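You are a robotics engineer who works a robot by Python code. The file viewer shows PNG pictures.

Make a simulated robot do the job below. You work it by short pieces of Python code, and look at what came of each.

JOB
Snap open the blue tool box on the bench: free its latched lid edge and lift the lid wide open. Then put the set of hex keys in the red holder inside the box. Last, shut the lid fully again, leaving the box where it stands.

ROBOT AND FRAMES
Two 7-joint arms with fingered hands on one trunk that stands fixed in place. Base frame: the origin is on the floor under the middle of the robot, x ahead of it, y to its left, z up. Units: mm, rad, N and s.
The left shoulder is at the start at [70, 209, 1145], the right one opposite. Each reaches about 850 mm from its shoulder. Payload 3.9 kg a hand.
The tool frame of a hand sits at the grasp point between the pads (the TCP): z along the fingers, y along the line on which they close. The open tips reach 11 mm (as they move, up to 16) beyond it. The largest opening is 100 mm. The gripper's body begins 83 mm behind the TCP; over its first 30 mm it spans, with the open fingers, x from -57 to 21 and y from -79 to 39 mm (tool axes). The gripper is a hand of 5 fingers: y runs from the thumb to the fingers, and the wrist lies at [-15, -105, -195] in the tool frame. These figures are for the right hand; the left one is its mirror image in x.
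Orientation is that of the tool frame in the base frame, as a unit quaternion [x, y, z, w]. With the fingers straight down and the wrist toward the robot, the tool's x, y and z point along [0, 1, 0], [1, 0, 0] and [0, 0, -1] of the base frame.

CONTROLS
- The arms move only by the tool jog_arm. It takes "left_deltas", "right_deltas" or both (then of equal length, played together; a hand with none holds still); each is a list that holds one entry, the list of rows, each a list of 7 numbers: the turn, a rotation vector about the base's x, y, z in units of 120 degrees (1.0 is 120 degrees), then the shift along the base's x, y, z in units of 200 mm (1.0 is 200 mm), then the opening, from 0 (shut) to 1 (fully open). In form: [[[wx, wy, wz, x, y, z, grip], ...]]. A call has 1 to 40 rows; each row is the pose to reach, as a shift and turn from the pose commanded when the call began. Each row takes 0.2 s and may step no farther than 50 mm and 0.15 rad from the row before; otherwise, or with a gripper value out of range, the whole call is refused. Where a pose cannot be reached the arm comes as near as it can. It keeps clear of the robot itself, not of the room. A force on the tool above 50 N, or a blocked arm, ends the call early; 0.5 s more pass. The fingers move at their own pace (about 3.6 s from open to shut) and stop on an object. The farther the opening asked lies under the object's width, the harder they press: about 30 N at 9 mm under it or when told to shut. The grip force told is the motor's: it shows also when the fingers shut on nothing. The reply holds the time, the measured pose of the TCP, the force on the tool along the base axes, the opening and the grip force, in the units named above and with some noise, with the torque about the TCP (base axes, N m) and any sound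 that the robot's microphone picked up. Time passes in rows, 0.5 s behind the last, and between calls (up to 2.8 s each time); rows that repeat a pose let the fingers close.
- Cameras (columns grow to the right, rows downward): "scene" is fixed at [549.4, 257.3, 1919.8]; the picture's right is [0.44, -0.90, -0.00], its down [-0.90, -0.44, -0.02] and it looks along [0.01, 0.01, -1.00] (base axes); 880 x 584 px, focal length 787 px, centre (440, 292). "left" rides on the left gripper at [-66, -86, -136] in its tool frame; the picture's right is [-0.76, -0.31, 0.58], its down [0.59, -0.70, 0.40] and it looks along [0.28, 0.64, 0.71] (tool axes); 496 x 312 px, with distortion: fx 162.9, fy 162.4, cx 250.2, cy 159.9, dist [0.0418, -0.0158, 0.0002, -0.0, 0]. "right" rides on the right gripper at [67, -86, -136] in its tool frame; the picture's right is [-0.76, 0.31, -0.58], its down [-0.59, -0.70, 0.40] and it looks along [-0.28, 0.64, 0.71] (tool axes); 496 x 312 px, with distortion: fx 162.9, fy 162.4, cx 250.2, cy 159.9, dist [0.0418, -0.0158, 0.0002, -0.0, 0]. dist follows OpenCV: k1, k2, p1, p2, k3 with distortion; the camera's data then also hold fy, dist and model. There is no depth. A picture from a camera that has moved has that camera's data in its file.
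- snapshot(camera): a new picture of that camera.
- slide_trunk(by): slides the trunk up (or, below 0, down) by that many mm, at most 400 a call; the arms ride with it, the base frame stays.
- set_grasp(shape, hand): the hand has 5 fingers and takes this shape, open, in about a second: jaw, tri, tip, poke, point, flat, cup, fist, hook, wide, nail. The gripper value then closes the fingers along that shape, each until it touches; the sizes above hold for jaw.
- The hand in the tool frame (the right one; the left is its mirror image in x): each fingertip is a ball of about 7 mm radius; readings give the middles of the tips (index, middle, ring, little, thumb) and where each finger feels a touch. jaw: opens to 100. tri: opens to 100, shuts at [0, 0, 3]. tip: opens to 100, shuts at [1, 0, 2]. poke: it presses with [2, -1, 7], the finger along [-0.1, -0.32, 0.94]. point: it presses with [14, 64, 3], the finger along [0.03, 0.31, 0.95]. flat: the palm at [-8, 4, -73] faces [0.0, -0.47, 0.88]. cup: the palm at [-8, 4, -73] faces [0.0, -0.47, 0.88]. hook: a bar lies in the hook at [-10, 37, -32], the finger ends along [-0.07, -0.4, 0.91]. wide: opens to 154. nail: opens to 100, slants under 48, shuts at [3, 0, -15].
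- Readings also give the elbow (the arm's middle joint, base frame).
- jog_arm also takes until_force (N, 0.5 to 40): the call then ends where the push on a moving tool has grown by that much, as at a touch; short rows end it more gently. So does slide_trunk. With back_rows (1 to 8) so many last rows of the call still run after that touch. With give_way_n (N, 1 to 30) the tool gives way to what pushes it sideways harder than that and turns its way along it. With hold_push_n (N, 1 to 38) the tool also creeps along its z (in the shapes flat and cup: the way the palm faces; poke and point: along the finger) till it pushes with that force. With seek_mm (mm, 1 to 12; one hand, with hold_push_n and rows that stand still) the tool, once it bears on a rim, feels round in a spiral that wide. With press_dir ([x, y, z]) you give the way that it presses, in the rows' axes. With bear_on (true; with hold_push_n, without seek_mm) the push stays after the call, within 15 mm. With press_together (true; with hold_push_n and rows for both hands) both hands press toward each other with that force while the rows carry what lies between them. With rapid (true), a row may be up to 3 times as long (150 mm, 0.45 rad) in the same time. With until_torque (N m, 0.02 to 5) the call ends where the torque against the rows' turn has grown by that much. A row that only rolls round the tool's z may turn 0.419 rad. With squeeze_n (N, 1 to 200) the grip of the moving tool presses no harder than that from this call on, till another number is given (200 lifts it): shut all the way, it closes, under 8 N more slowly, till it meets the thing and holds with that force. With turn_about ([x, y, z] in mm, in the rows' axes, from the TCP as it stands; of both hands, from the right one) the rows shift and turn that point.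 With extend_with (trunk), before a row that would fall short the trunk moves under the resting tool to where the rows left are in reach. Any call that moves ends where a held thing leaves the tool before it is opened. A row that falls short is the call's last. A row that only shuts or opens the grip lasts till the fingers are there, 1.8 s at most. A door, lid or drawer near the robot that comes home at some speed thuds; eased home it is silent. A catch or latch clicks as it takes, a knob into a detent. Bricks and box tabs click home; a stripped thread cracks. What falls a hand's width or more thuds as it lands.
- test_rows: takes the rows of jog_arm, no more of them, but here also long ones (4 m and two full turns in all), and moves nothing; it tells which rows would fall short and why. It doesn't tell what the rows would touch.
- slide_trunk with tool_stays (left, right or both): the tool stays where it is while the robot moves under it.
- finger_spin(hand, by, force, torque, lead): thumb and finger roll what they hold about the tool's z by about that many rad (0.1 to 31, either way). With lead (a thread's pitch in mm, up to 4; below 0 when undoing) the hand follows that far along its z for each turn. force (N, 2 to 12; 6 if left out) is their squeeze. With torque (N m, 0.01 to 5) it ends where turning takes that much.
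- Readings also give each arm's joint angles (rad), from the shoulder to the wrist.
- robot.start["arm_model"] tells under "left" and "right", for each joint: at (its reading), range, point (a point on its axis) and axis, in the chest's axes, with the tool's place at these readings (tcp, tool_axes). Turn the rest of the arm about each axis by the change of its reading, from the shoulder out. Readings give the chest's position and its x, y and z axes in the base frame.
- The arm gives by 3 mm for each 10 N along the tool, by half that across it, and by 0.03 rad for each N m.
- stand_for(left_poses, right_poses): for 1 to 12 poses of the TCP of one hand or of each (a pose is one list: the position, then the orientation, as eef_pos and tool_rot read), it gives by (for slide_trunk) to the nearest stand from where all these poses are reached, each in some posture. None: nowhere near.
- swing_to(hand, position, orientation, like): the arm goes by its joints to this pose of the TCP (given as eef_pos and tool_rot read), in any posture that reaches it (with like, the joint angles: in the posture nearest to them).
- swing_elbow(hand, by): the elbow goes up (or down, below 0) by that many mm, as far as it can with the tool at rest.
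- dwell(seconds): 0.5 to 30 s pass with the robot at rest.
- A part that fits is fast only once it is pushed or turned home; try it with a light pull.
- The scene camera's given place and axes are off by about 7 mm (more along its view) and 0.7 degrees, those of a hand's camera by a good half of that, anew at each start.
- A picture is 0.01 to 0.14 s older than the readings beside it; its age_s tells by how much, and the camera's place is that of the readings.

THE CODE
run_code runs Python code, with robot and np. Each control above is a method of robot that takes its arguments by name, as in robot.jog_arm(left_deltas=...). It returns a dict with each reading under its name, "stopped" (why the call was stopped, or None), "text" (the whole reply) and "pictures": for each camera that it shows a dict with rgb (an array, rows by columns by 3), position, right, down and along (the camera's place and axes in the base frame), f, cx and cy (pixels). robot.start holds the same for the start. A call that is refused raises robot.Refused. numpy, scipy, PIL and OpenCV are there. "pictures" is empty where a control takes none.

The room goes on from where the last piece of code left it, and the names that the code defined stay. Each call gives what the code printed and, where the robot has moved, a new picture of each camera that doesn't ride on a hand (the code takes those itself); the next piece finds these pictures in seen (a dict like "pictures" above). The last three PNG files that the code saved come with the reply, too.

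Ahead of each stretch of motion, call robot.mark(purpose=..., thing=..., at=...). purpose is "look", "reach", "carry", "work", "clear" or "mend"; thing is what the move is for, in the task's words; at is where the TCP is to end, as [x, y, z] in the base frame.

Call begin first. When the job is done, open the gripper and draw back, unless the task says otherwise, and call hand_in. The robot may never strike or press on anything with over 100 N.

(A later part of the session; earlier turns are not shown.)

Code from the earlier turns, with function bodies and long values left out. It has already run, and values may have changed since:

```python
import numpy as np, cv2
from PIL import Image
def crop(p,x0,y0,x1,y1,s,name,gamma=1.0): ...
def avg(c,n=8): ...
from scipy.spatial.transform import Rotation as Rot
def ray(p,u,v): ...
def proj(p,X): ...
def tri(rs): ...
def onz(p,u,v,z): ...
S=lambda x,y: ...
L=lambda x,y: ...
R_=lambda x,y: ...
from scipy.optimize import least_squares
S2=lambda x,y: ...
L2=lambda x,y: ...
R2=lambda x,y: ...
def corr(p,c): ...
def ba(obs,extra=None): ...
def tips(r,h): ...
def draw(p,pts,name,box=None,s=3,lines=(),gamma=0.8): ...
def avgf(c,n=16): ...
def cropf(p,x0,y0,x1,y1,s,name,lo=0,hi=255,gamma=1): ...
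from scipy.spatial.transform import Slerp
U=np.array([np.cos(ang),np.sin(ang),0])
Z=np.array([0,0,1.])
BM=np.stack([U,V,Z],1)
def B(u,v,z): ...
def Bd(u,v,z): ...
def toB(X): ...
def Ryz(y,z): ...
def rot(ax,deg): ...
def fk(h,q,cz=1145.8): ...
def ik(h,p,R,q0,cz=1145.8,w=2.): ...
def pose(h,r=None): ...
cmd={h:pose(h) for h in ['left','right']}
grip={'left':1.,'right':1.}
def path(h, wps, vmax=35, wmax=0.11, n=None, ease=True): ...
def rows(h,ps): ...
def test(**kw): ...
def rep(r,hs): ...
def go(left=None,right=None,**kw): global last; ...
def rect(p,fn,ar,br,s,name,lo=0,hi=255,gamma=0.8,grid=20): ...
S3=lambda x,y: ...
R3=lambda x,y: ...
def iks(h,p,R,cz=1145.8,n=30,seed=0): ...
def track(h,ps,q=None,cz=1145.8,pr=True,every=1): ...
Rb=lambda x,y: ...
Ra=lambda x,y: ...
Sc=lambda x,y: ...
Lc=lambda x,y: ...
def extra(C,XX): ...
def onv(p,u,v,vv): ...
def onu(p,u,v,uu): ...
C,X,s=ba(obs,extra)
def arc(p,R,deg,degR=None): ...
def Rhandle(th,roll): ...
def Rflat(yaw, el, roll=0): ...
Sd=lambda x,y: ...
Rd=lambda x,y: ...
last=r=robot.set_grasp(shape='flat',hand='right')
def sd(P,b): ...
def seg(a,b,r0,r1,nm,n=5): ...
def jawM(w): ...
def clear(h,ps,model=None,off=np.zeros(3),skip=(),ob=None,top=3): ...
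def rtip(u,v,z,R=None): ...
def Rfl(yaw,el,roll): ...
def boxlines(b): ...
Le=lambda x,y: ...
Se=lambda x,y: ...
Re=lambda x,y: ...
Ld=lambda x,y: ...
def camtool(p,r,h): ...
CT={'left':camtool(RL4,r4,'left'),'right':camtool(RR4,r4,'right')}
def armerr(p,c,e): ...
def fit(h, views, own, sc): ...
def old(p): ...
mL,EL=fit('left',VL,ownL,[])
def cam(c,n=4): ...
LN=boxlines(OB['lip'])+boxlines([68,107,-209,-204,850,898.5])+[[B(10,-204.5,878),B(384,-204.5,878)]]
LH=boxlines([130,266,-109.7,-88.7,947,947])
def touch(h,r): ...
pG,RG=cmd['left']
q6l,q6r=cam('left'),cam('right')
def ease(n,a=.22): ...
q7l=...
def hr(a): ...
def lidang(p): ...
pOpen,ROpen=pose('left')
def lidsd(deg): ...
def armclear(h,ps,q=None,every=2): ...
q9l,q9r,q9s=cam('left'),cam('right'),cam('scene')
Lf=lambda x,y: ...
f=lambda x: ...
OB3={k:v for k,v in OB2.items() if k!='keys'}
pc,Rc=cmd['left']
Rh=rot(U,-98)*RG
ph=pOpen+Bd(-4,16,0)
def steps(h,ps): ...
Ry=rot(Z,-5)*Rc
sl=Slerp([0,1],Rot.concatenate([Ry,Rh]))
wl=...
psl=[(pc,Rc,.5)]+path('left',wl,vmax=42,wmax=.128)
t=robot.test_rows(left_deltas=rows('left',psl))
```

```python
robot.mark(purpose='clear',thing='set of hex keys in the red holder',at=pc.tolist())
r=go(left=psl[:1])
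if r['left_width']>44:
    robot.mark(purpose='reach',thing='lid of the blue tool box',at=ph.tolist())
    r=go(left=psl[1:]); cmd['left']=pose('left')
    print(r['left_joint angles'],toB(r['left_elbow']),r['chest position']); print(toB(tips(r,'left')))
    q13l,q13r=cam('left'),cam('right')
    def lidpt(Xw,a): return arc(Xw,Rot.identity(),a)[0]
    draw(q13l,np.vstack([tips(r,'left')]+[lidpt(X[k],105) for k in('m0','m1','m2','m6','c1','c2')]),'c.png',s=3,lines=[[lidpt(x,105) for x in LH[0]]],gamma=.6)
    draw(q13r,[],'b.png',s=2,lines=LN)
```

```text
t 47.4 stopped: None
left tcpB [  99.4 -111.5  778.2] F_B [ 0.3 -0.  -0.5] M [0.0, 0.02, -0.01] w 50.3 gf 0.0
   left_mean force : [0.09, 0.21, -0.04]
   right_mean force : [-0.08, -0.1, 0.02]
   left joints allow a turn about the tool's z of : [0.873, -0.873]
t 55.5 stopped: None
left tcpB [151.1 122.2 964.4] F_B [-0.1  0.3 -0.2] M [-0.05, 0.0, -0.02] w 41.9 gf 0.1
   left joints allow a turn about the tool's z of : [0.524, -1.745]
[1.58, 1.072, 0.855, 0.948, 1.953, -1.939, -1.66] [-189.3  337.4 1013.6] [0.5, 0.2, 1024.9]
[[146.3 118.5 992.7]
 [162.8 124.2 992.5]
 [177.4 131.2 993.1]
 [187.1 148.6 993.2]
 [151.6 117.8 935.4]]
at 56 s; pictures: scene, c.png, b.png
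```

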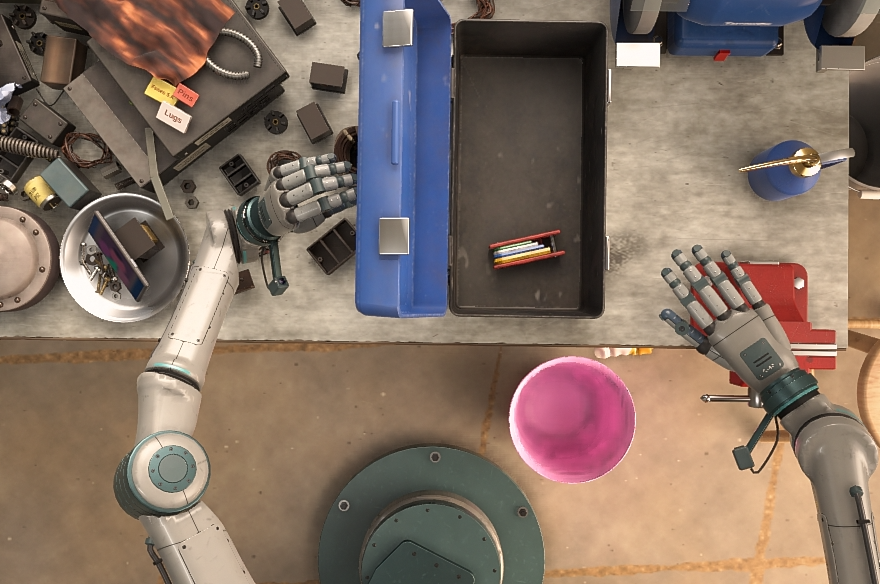

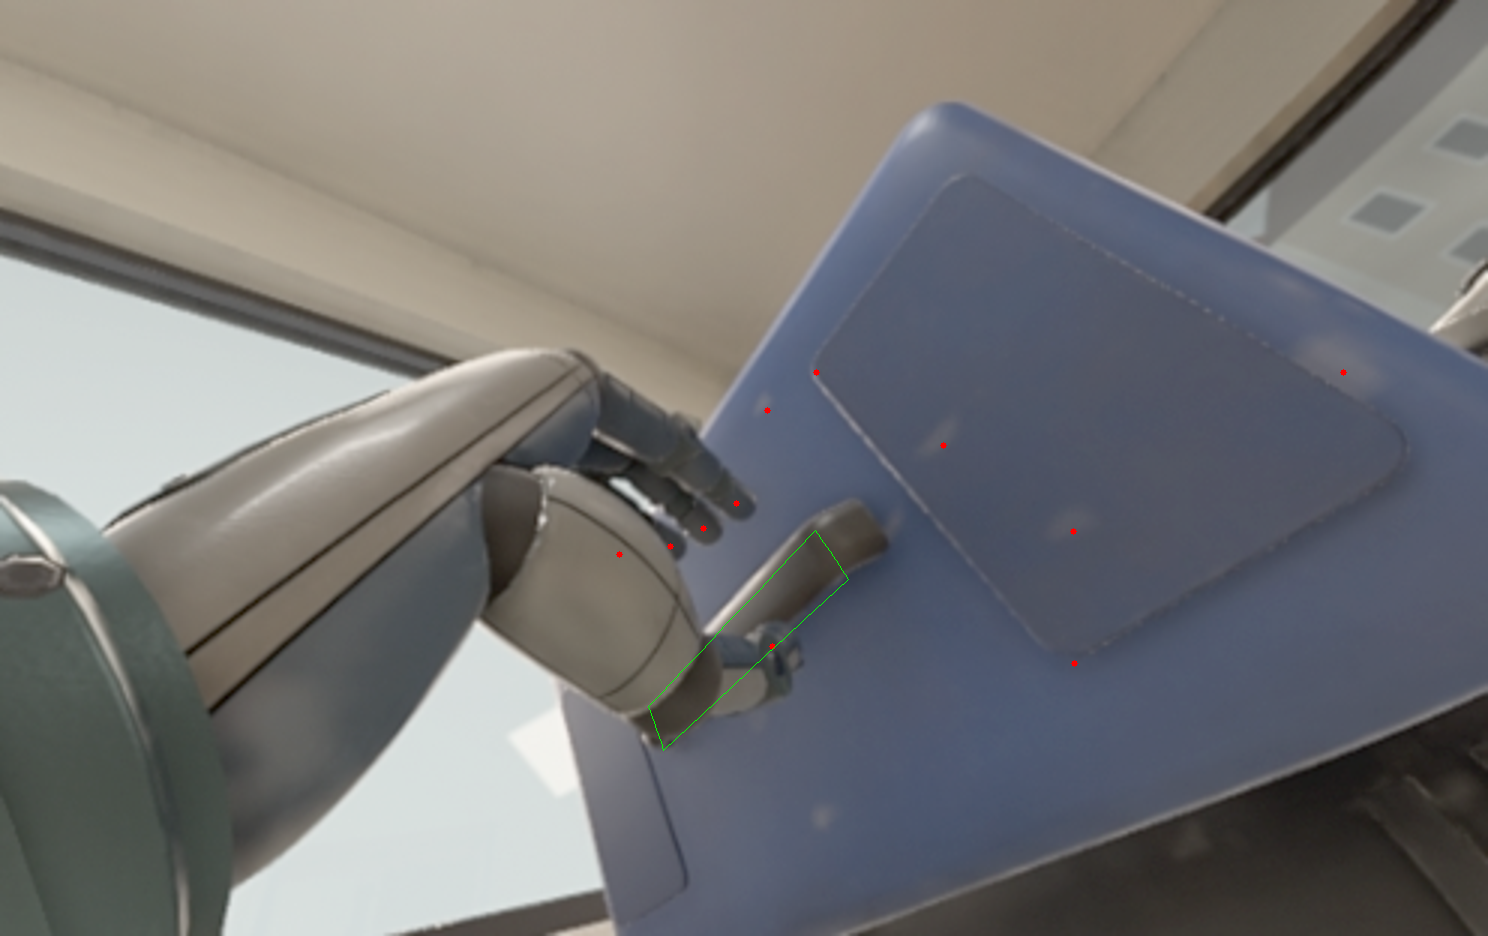

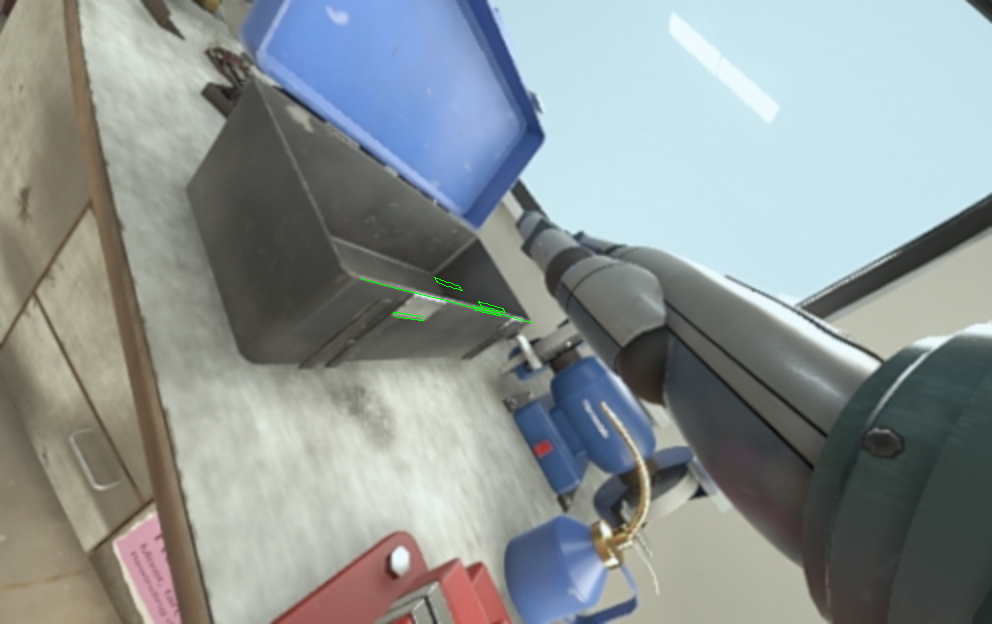

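```python
def tcp_by_pic(q,c,pts):
    se=np.array([8,8,8,.012,.012,.012])
    f=lambda x:np.r_[x,(proj(armerr(q,c,x*se),np.array([p[0] for p in pts]))-np.array([p[1] for p in pts])).ravel()/.7]
    s=least_squares(f,np.zeros(6)); qq=armerr(q,c,s.x*se); ct=corr(CT['left'],mL)
    A=np.stack([qq[k] for k in('right','down','along')],1)@np.stack([ct[k] for k in('right','down','along')],1).T
    print('  fit',s.x*se*[1,1,1,1e3,1e3,1e3],np.abs(s.fun[6:]).max())
    return qq['position']-A@ct['position']
Lg=lambda x,y:(x/5+150,y/5+60)
a=tcp_by_pic(q6l,B(155,-95,957),[(lidpt(X[k],5),Lg(*uv)) for k,uv in {'m0':(995,522),'m1':(780,375),'m2':(498,346),'c1':(988,781),'c2':(580,278)}.items()])
b=tcp_by_pic(q13l,pose('left')[0],[(lidpt(X[k],105),Re(*uv)) for k,uv in {'m0':(1072,522),'m1':(938,438),'m2':(763,404),'c1':(1068,657),'c2':(811,370),'m3':(822,817)}.items()])
c_=tcp_by_pic(q7l,B(155,70,992),[(lidpt(X[k],85.6),Re(*uv)) for k,uv in {'m0':(1040,487),'m1':(910,402),'m2':(745,385),'c1':(1040,642),'c2':(793,346),'m3':(776,832)}.items()])
print('good pinch',toB(lidpt(a,-5)),'at 85',toB(lidpt(c_,-85.6)),toB(c_),'now',toB(lidpt(b,-105)))
tgt=lidpt(lidpt(a,-5),105); dlt=tgt-b; print('move',dlt@BM,'-> reading',toB(pose('left')[0]+dlt),'pOpen',toB(pOpen))
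print(toB(np.array([lidpt(x-pose('left')[0]+tgt,-105) for x in tips(last,'left')])))
```

```text
fit [ 1.4 -1.4 -1.  -5.8 -0.  -2.7] 1.6287750645564156
  fit [ 1.2 -3.3 -1.2 -2.2 -3.1 -7.3] 1.8393077388611192
  fit [ 0.9 -4.  -1.7 -4.6 -4.3 -6.2] 1.8861554616474865
good pinch [ 156.4 -101.6  947.2] at 85 [ 156.2 -100.9  946.2] [156.2  64.8 987.7] now [ 151.2 -106.6  965.3]
move [  5.2 -18.8  -0.2] -> reading [156.2 103.4 964.2] pOpen [155.9 105.8 963.5]
[[ 151.7 -128.   936.2]
 [ 168.1 -129.2  941.8]
 [ 182.7 -131.6  948.4]
 [ 192.4 -136.2  965.2]
 [ 156.9  -72.4  950.4]]
at 56 s; pictures: none, as the robot has not moved
```

```python
pc,Rc=cmd['left']; pg=pc+Bd(5.2,-18.6,-0.6)
psl=path('left',[(pg,Rc,.29)],n=4)+[(pg,Rc,0.)]*2
robot.mark(purpose='reach',thing='lid of the blue tool box',at=pg.tolist())
r=go(left=psl,squeeze_n=22); touch('left',r)
print(r['left_fingertips'])
q14l=cam('left'); draw(q14l,tips(r,'left'),'c.png',box=(150,60,400,260),s=5)
```

```text
t 58.3 stopped: None
left tcpB [154.4 105.5 962.7] F_B [0.1 2.7 2.1] M [0.05, 0.1, 0.05] w 13.2 gf 22.1
   left_mean force : [-1.17, 1.36, 1.44]
   left_touch : [[-6.2, 11.6, 4.1], [10.2, 10.1, 5.3], None, None, [-0.3, -10.4, 4.8]]
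   right_mean force : [0.28, 0.28, 0.24]
   left joints allow a turn about the tool's z of : [0.524, -4.189]
  left normal [-0.7  0.1 -3. ] at [149.7 100.5 974.7]
  left normal [-0.6 -2.2 -4.9] at [165.7 104.4 972.9]
  left normal [ 0.8 -2.5  5. ] at [155.6 100.2 952.6]
[[-5.6, 14.6, 4.6], [11.4, 15.1, 3.7], [27.5, 9.1, 0.1], [42.2, 10.6, -10.8], [-0.2, -15.2, 1.9]]
at 58 s; pictures: scene, c.png
```

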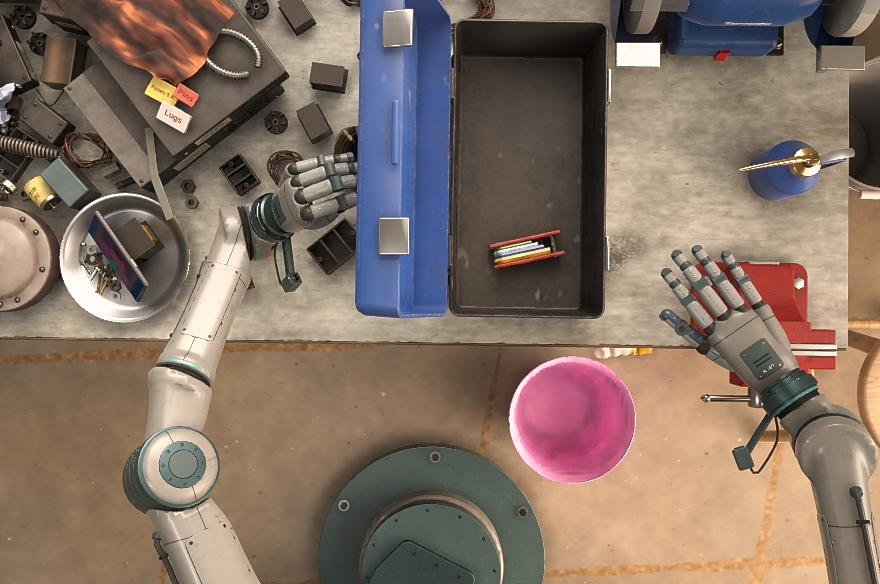

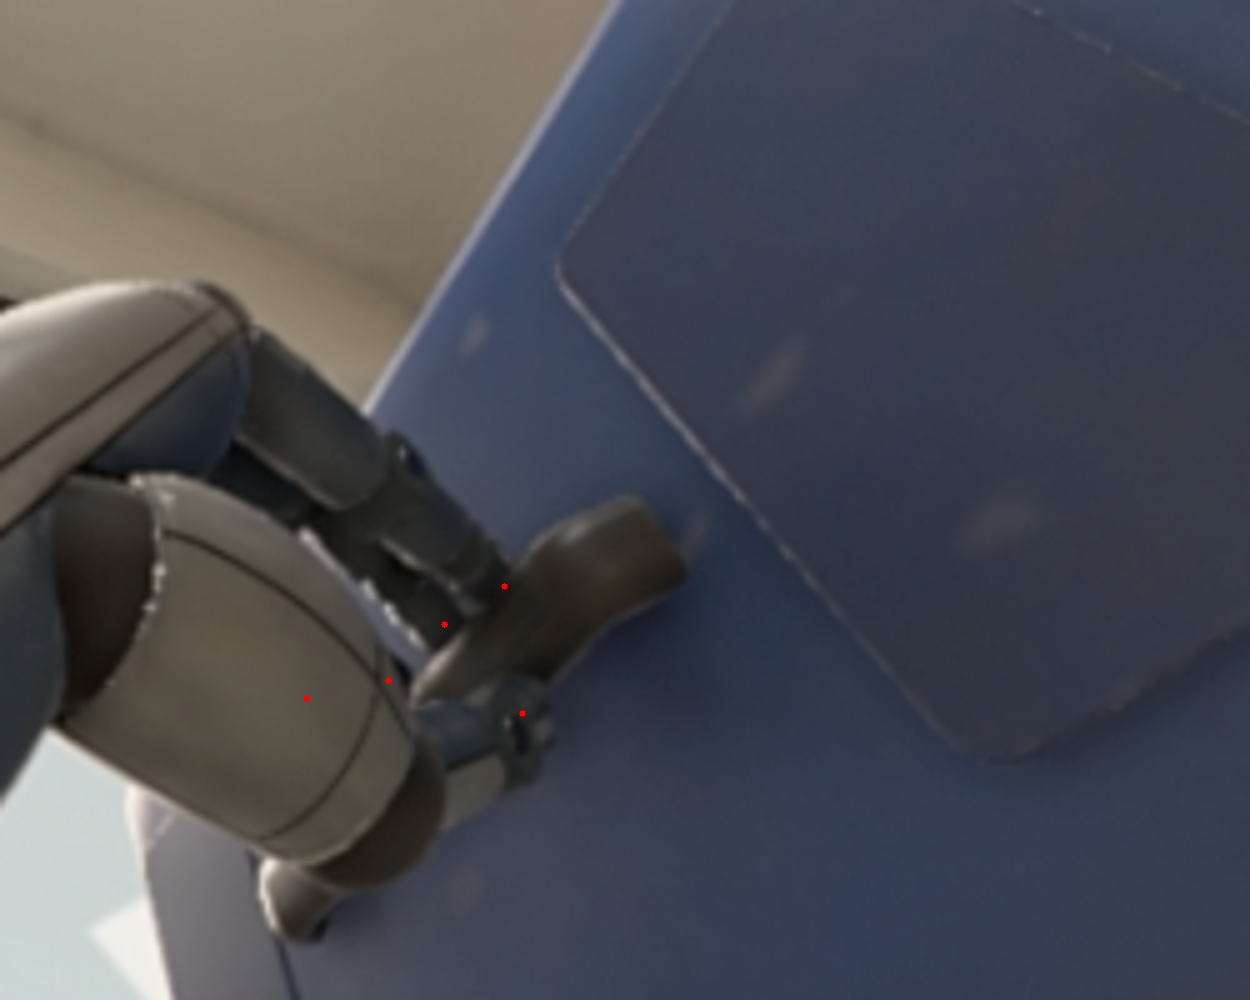

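```python
cmd['left']=pose('left'); pc,Rc=cmd['left']
pl0=B(155.3,-101.3,947.6)
o105=(pc-lidpt(pl0,105))@BM; print(o105)
def cp(a):
    off=np.array([np.interp(a,[0,85,105],[x0,x1,x2]) for x0,x1,x2 in zip([0,2,1.3],[-.5,5,4],o105)])
    return lidpt(pl0,a)+BM@off, rot(U,-np.interp(a,[-10,82,105],[-10,82,98]))*RG, 0.
ps1=[cp(a) for a in (103,98.5,92,85,79,76)]
ps2=[cp(a) for a in 76-69*ease(14)]
t=robot.test_rows(left_deltas=rows('left',ps1+ps2+[cp(-2)])); print(t['text'])
if 'every row' in t['text']:
    robot.mark(purpose='work',thing='lid of the blue tool box',at=cp(0)[0].tolist())
    r=go(left=ps1); touch('left',r); print(r['left_fingertips'],r['left_touch'])
    th=np.array(r['left_touch'][4])-r['left_fingertips'][4] if r['left_touch'][4] else None
    ok=r['stopped'] is None and th is not None and th[2]<0.6*th[1] and r['left_finger_force']>18 and r['left_width']>8
    print('ok',ok)
    if ok:
        r=go(left=ps2); touch('left',r)
    q15l,q15r=cam('left'),cam('right')
    draw(q15l,tips(r,'left'),'c.png',box=(150,60,400,260),s=5); draw(q15r,[],'b.png',s=3,lines=LN)
```

```text
[-0.9  6.   1.2]
every row is in reach
left fingertips at the last pose, as now bent (base frame): [[733.0, 194.0, 934.0], [747.0, 200.0, 939.0], [758.0, 211.0, 949.0], [769.0, 213.0, 963.0], [724.0, 223.0, 941.0]]
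t 60.0 stopped: stopped in row 6 (left hand): the held thing left the tool; the commanded pose is now the measured one
left tcpB [ 156.    51.3 1002. ] F_B [-0.1 -0.4 -0.3] M [-0.05, 0.01, -0.02] w 8.7 gf 0.0
   left joints allow a turn about the tool's z of : [0.873, -1.222]
   stopped in row 6 (left hand) : the held thing left the tool; the commanded pose is now the measured one
Traceback (most recent call last):
  File "code47", line 13, in <module>
    r=go(left=ps1); touch('left',r); print(r['left_fingertips'],r['left_touch'])
                                                                ~^^^^^^^^^^^^^^
KeyError: 'left_touch'
at 60 s; pictures: scene
```

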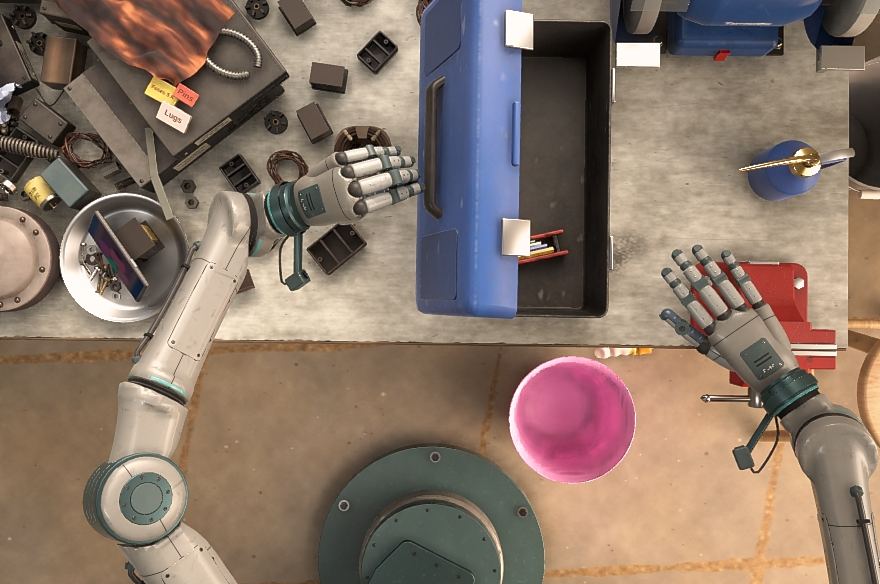

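```python
print(last['text'])
q15l,q15r,q15s=cam('left'),cam('right'),cam('scene')
draw(q15l,tips(last,'left'),'c.png',s=3,gamma=.7); draw(q15r,[],'b.png',s=3,lines=LN)
a=np.hstack([q9s['rgb'][0:340,420:640],q15s['rgb'][0:340,400:640]])
Image.fromarray(cv2.resize(a,None,fx=3.5,fy=3.5,interpolation=cv2.INTER_CUBIC)).save('a.png')
```

```text
clock: 60.0
left_eef_pos: [662.0, 346.5, 997.6]
left_tool_rot: [0.757, 0.269, 0.254, 0.538]
left_contact_force: [0.1, -0.4, -0.3]
left_moment: [-0.05, 0.01, -0.02]
left_width: 8.7
left_finger_force: 0.0
left_shape: jaw
left_fingertips: [[-6.0, 7.4, 1.7], [10.9, 7.1, 3.2], [27.1, 4.3, -0.2], [42.1, 6.5, -11.9], [0.3, -4.5, 0.2]]
left_joint angles: [2.068, 1.054, 0.543, 1.159, 1.494, -1.442, -1.885]
left_elbow: [220.1, 453.3, 1075.1]
right_eef_pos: [694.7, -40.7, 924.6]
right_tool_rot: [0.2, 0.946, 0.214, 0.139]
right_contact_force: [-1.0, -0.7, 0.5]
right_moment: [0.0, -0.01, -0.02]
right_width: 0.0
right_finger_force: 0.0
right_shape: flat
right_fingertips: [[12.0, 92.9, -27.8], [-10.1, 102.3, -21.8], [-32.0, 94.1, -25.8], [-55.5, 73.2, -39.4], [40.2, 56.6, -45.3]]
right_joint angles: [2.03, 0.56, 0.89, 1.278, 0.234, -0.592, -1.368]
right_elbow: [308.7, -343.3, 1121.1]
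left joints allow a turn about the tool's z of: [0.873, -1.222]
trunk travel left (down, up): [-667.0, 173.0]
chest position: [0.9, -0.1, 1024.8]
chest axes: [[1.0, -0.0001, 0.0], [0.0001, 1.0, -0.0002], [0.0, 0.0002, 1.0]]
stopped in row 6 (left hand): the held thing left the tool; the commanded pose is now the measured one
at 60 s; pictures: c.png, b.png, a.png
```

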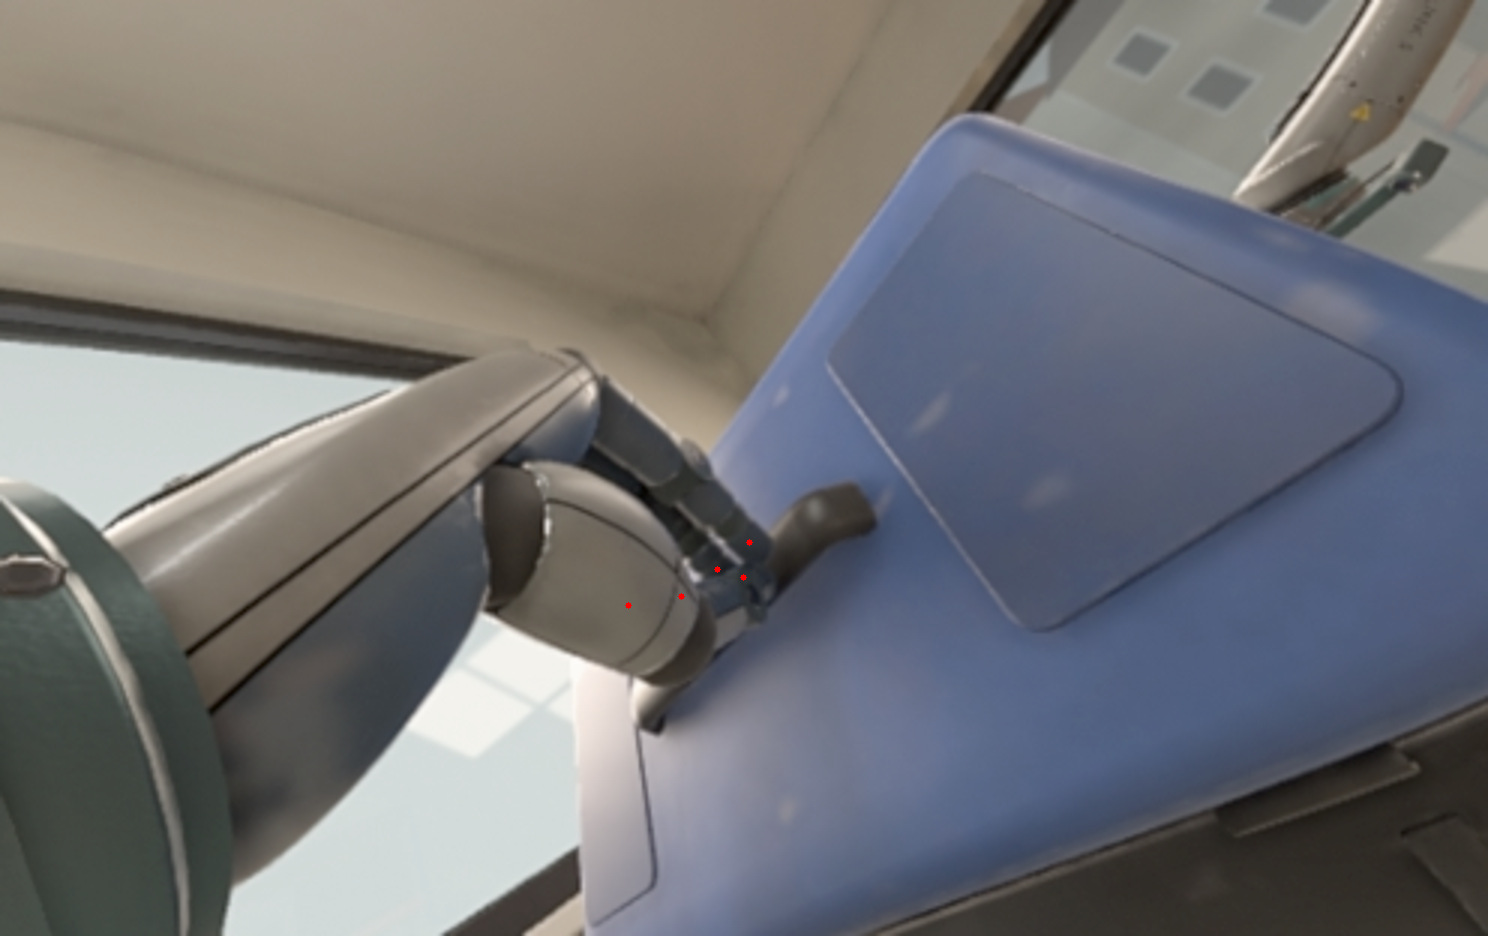

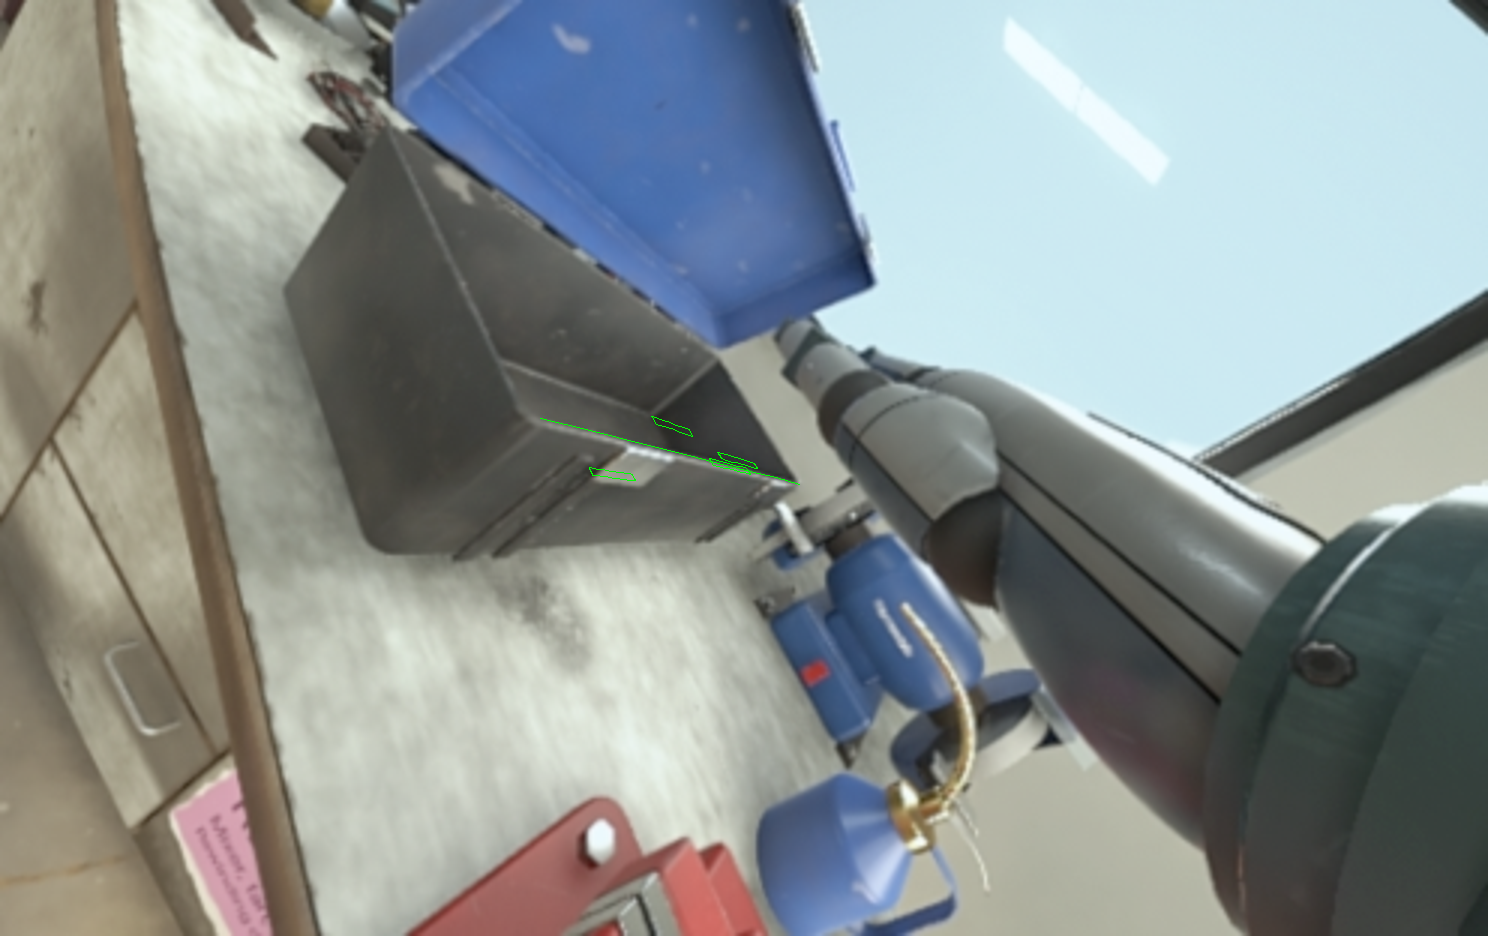

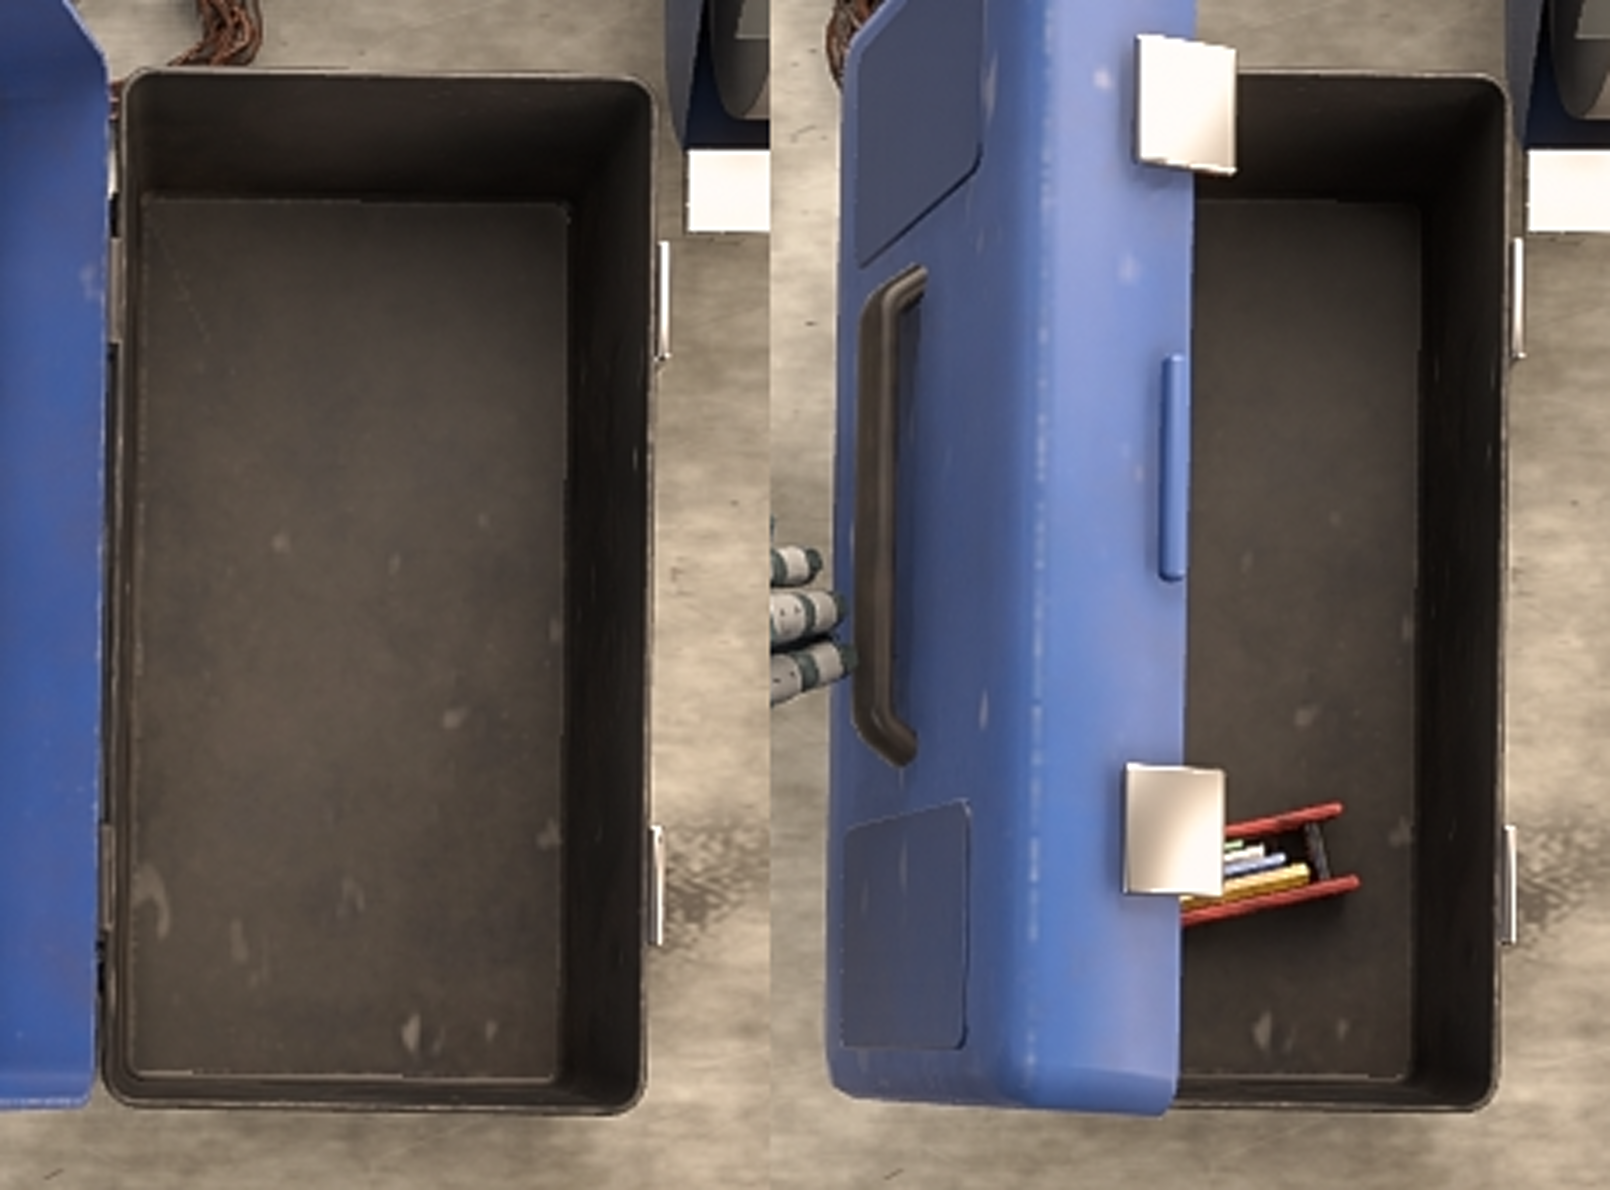

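```python
sh=Bd(0.5,-5.3,0)
def lidpt2(Xw,a): return lidpt(Xw,a)+sh
from scipy.optimize import brentq
e=B(87,-209,868)
for nm,px,s_ in [('85',476.4,0*sh),('stop',409.5,0*sh),('now',529.4,sh)]:
    aa=brentq(lambda a:proj(q15s,lidpt(e,a)+s_)[0,0]-px,30,130); print(nm,aa)
aN=aa
b=tcp_by_pic(q15l,pose('left')[0],[(lidpt2(X[k],aN),Re(*uv)) for k,uv in {'m0':(1047,490),'m1':(932,411),'m2':(781,395),'c1':(1037,631),'c2':(826,362),'m3':(786,808)}.items()])
print('now in lid axes',toB(lidpt(b-sh,-aN)),'reading-picture',(pose('left')[0]-b)@BM)
print('hand turn',np.degrees((pose('left')[1]*RG.inv()).as_rotvec()@BM))
g=tcp_by_pic(q14l,pg,[(lidpt(X[k],105),Lg(*uv)) for k,uv in {'m0':(997,522),'m1':(772,378),'m2':(474,336),'c1':(988,764),'c2':(555,270)}.items()])
print('slipped pinch in lid axes',toB(lidpt(g,-105)))
# keeper now against the start
for nm,q,uv in [('start latch',q15s,Sc(116,1083)),('open keeper',q15s,(420+662/3.5,945/3.5)),('now keeper',q15s,(400+(1515-770)/3.5,943/3.5))]:
    print(nm,toB(onz(q,*uv,B(0,0,898.5 if nm[0]=='s' else 878)[2])))
```

```text
85 85.42623059290547
stop 104.606307456286
now 70.88230199299304
  fit [ 0.6 -5.  -1.7 -3.3 -1.4 -7.6] 2.6043171740840267
now in lid axes [155.  -94.1 961.7] reading-picture [0.5 5.  3.8]
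hand turn [-76.1  -0.    0. ]
  fit [ 0.4 -4.5 -2.  -1.4 -2.8 -3.9] 1.5901496343280592
slipped pinch in lid axes [ 155.  -100.7  949.9]
start latch [  67.8 -208.9  898.5]
open keeper [  64.3 -208.   878. ]
now keeper [  65.1 -212.9  878. ]
at 60 s; pictures: none, as the robot has not moved
```

```python
cmd['left']=pose('left'); pc,Rc=cmd['left']
pl0=B(156,-101.3,946.0)
pg=pc+(lidpt2(pl0,aN)-b); Rn=rot(U,-(aN+1.5))*RG
grip['left']=.36
psl=[(pc,Rc,.36)]+path('left',[(pg,Rn,.31)],n=4)+[(pg,Rn,.31)]
robot.mark(purpose='mend',thing='lid of the blue tool box',at=pg.tolist())
r=go(left=psl,squeeze_n=200); touch('left',r); print('short of aim',(pg-pose('left')[0])@BM)
q16l,q16s=cam('left'),cam('scene')
draw(q16l,tips(r,'left'),'c.png',box=(150,60,400,260),s=5)
draw(q16s,[],'a.png',box=(380,120,560,300),s=7)
```

```text
t 62.4 stopped: None
left tcpB [ 157.8   33.5 1002.2] F_B [-0.2  0.3 -0.4] M [0.02, 0.02, -0.02] w 30.2 gf 0.1
   left joints allow a turn about the tool's z of : [0.873, -4.189]
short of aim [-0.8  0.7  1.4]
at 62 s; pictures: scene, c.png, a.png
```

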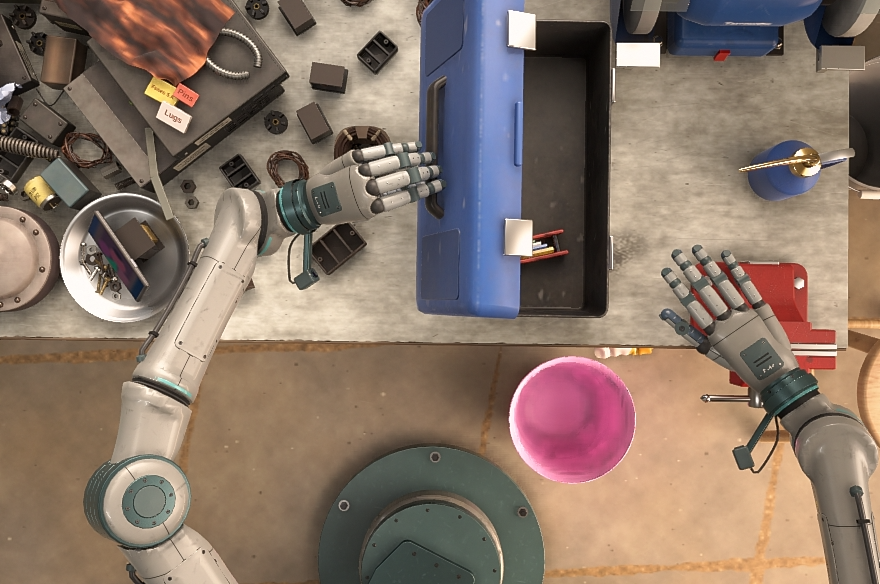

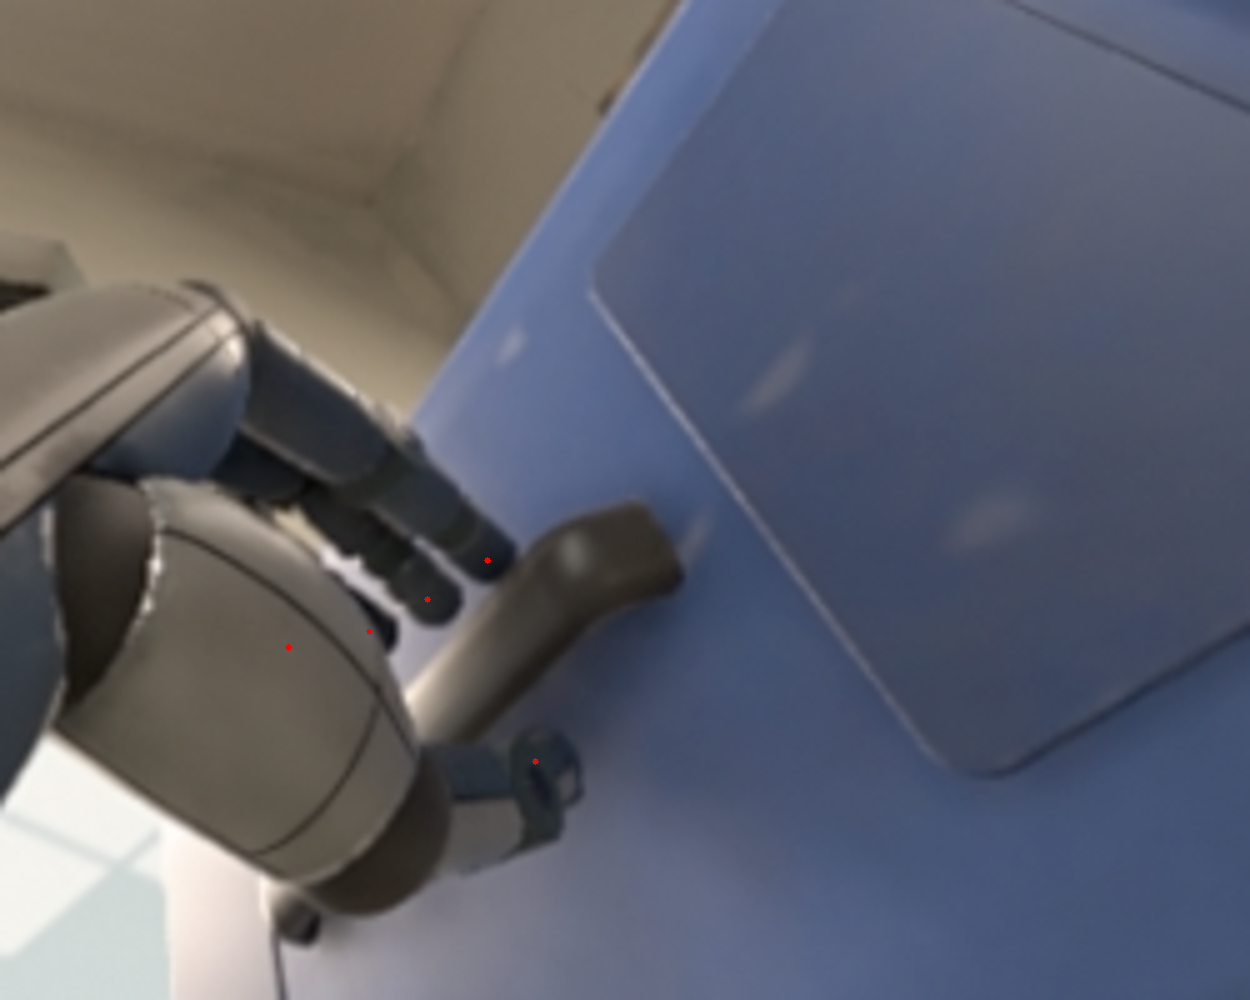

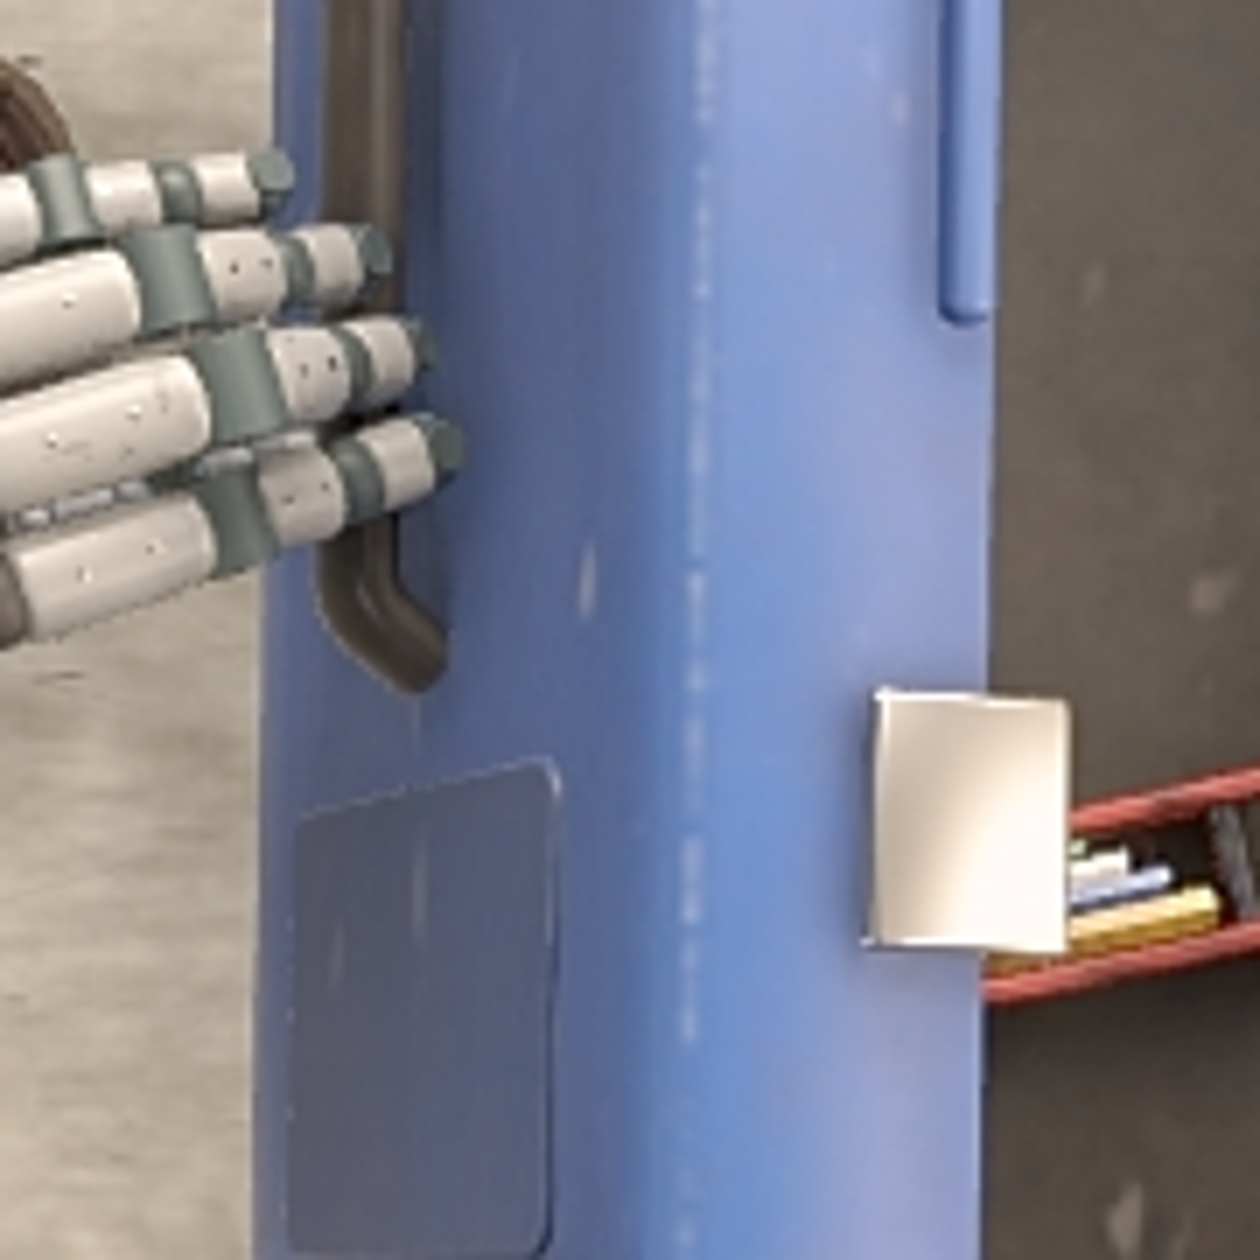

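```python
cmd['left']=pose('left'); pc,Rc=cmd['left']
r=go(left=[(pc,Rc,0.)]*2); touch('left',r); print(r['left_fingertips'],r['left_joint angles'])
q17l,q17s=cam('left'),cam('scene')
draw(q17l,tips(r,'left'),'c.png',box=(150,60,400,260),s=5)
aN=brentq(lambda a:proj(q15s,lidpt2(e,a))[0,0]-(380+1068/7),30,130); print(aN)
print('hand turn',np.degrees((pose('left')[1]*RG.inv()).as_rotvec()@BM),(pose('left')[0]-lidpt2(B(156.5,-101.3,946.8),aN))@BM)
```

```text
t 64.6 stopped: None
left tcpB [ 157.8   33.3 1002.3] F_B [ 3.7 -0.1 -0.2] M [-0.02, -0.07, 0.1] w 12.0 gf 30.4
   left_mean force : [0.75, 0.13, 0.05]
   left_touch : [[-6.8, 10.6, 3.3], [9.8, 10.9, 4.1], [23.9, 9.6, 6.5], None, [-1.3, -10.7, 2.7]]
   right_mean force : [0.04, -0.04, 0.18]
   left joints allow a turn about the tool's z of : [0.873, -4.189]
  left normal [-1.1  2.3 -3.7] at [ 152.4   24.5 1010.2]
  left normal [-0.6  2.4 -5.3] at [ 168.4   28.5 1012.1]
  left normal [-2.  -7.9 -1.3] at [ 182.6   31.  1011.6]
  left normal [-0.2 -0.8  4.7] at [157.4  34.5 991.3]
[[-6.0, 14.9, 4.4], [10.3, 16.7, 4.6], [28.2, 7.9, -0.3], [43.0, 10.5, -10.6], [-1.4, -15.4, 3.7]] [2.121, 1.023, 0.506, 1.182, 1.44, -1.363, -1.909]
69.84416460293022
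hand turn [-72.3  -0.1   0.2] [0.8 5.6 1.7]
at 65 s; pictures: scene, c.png
```

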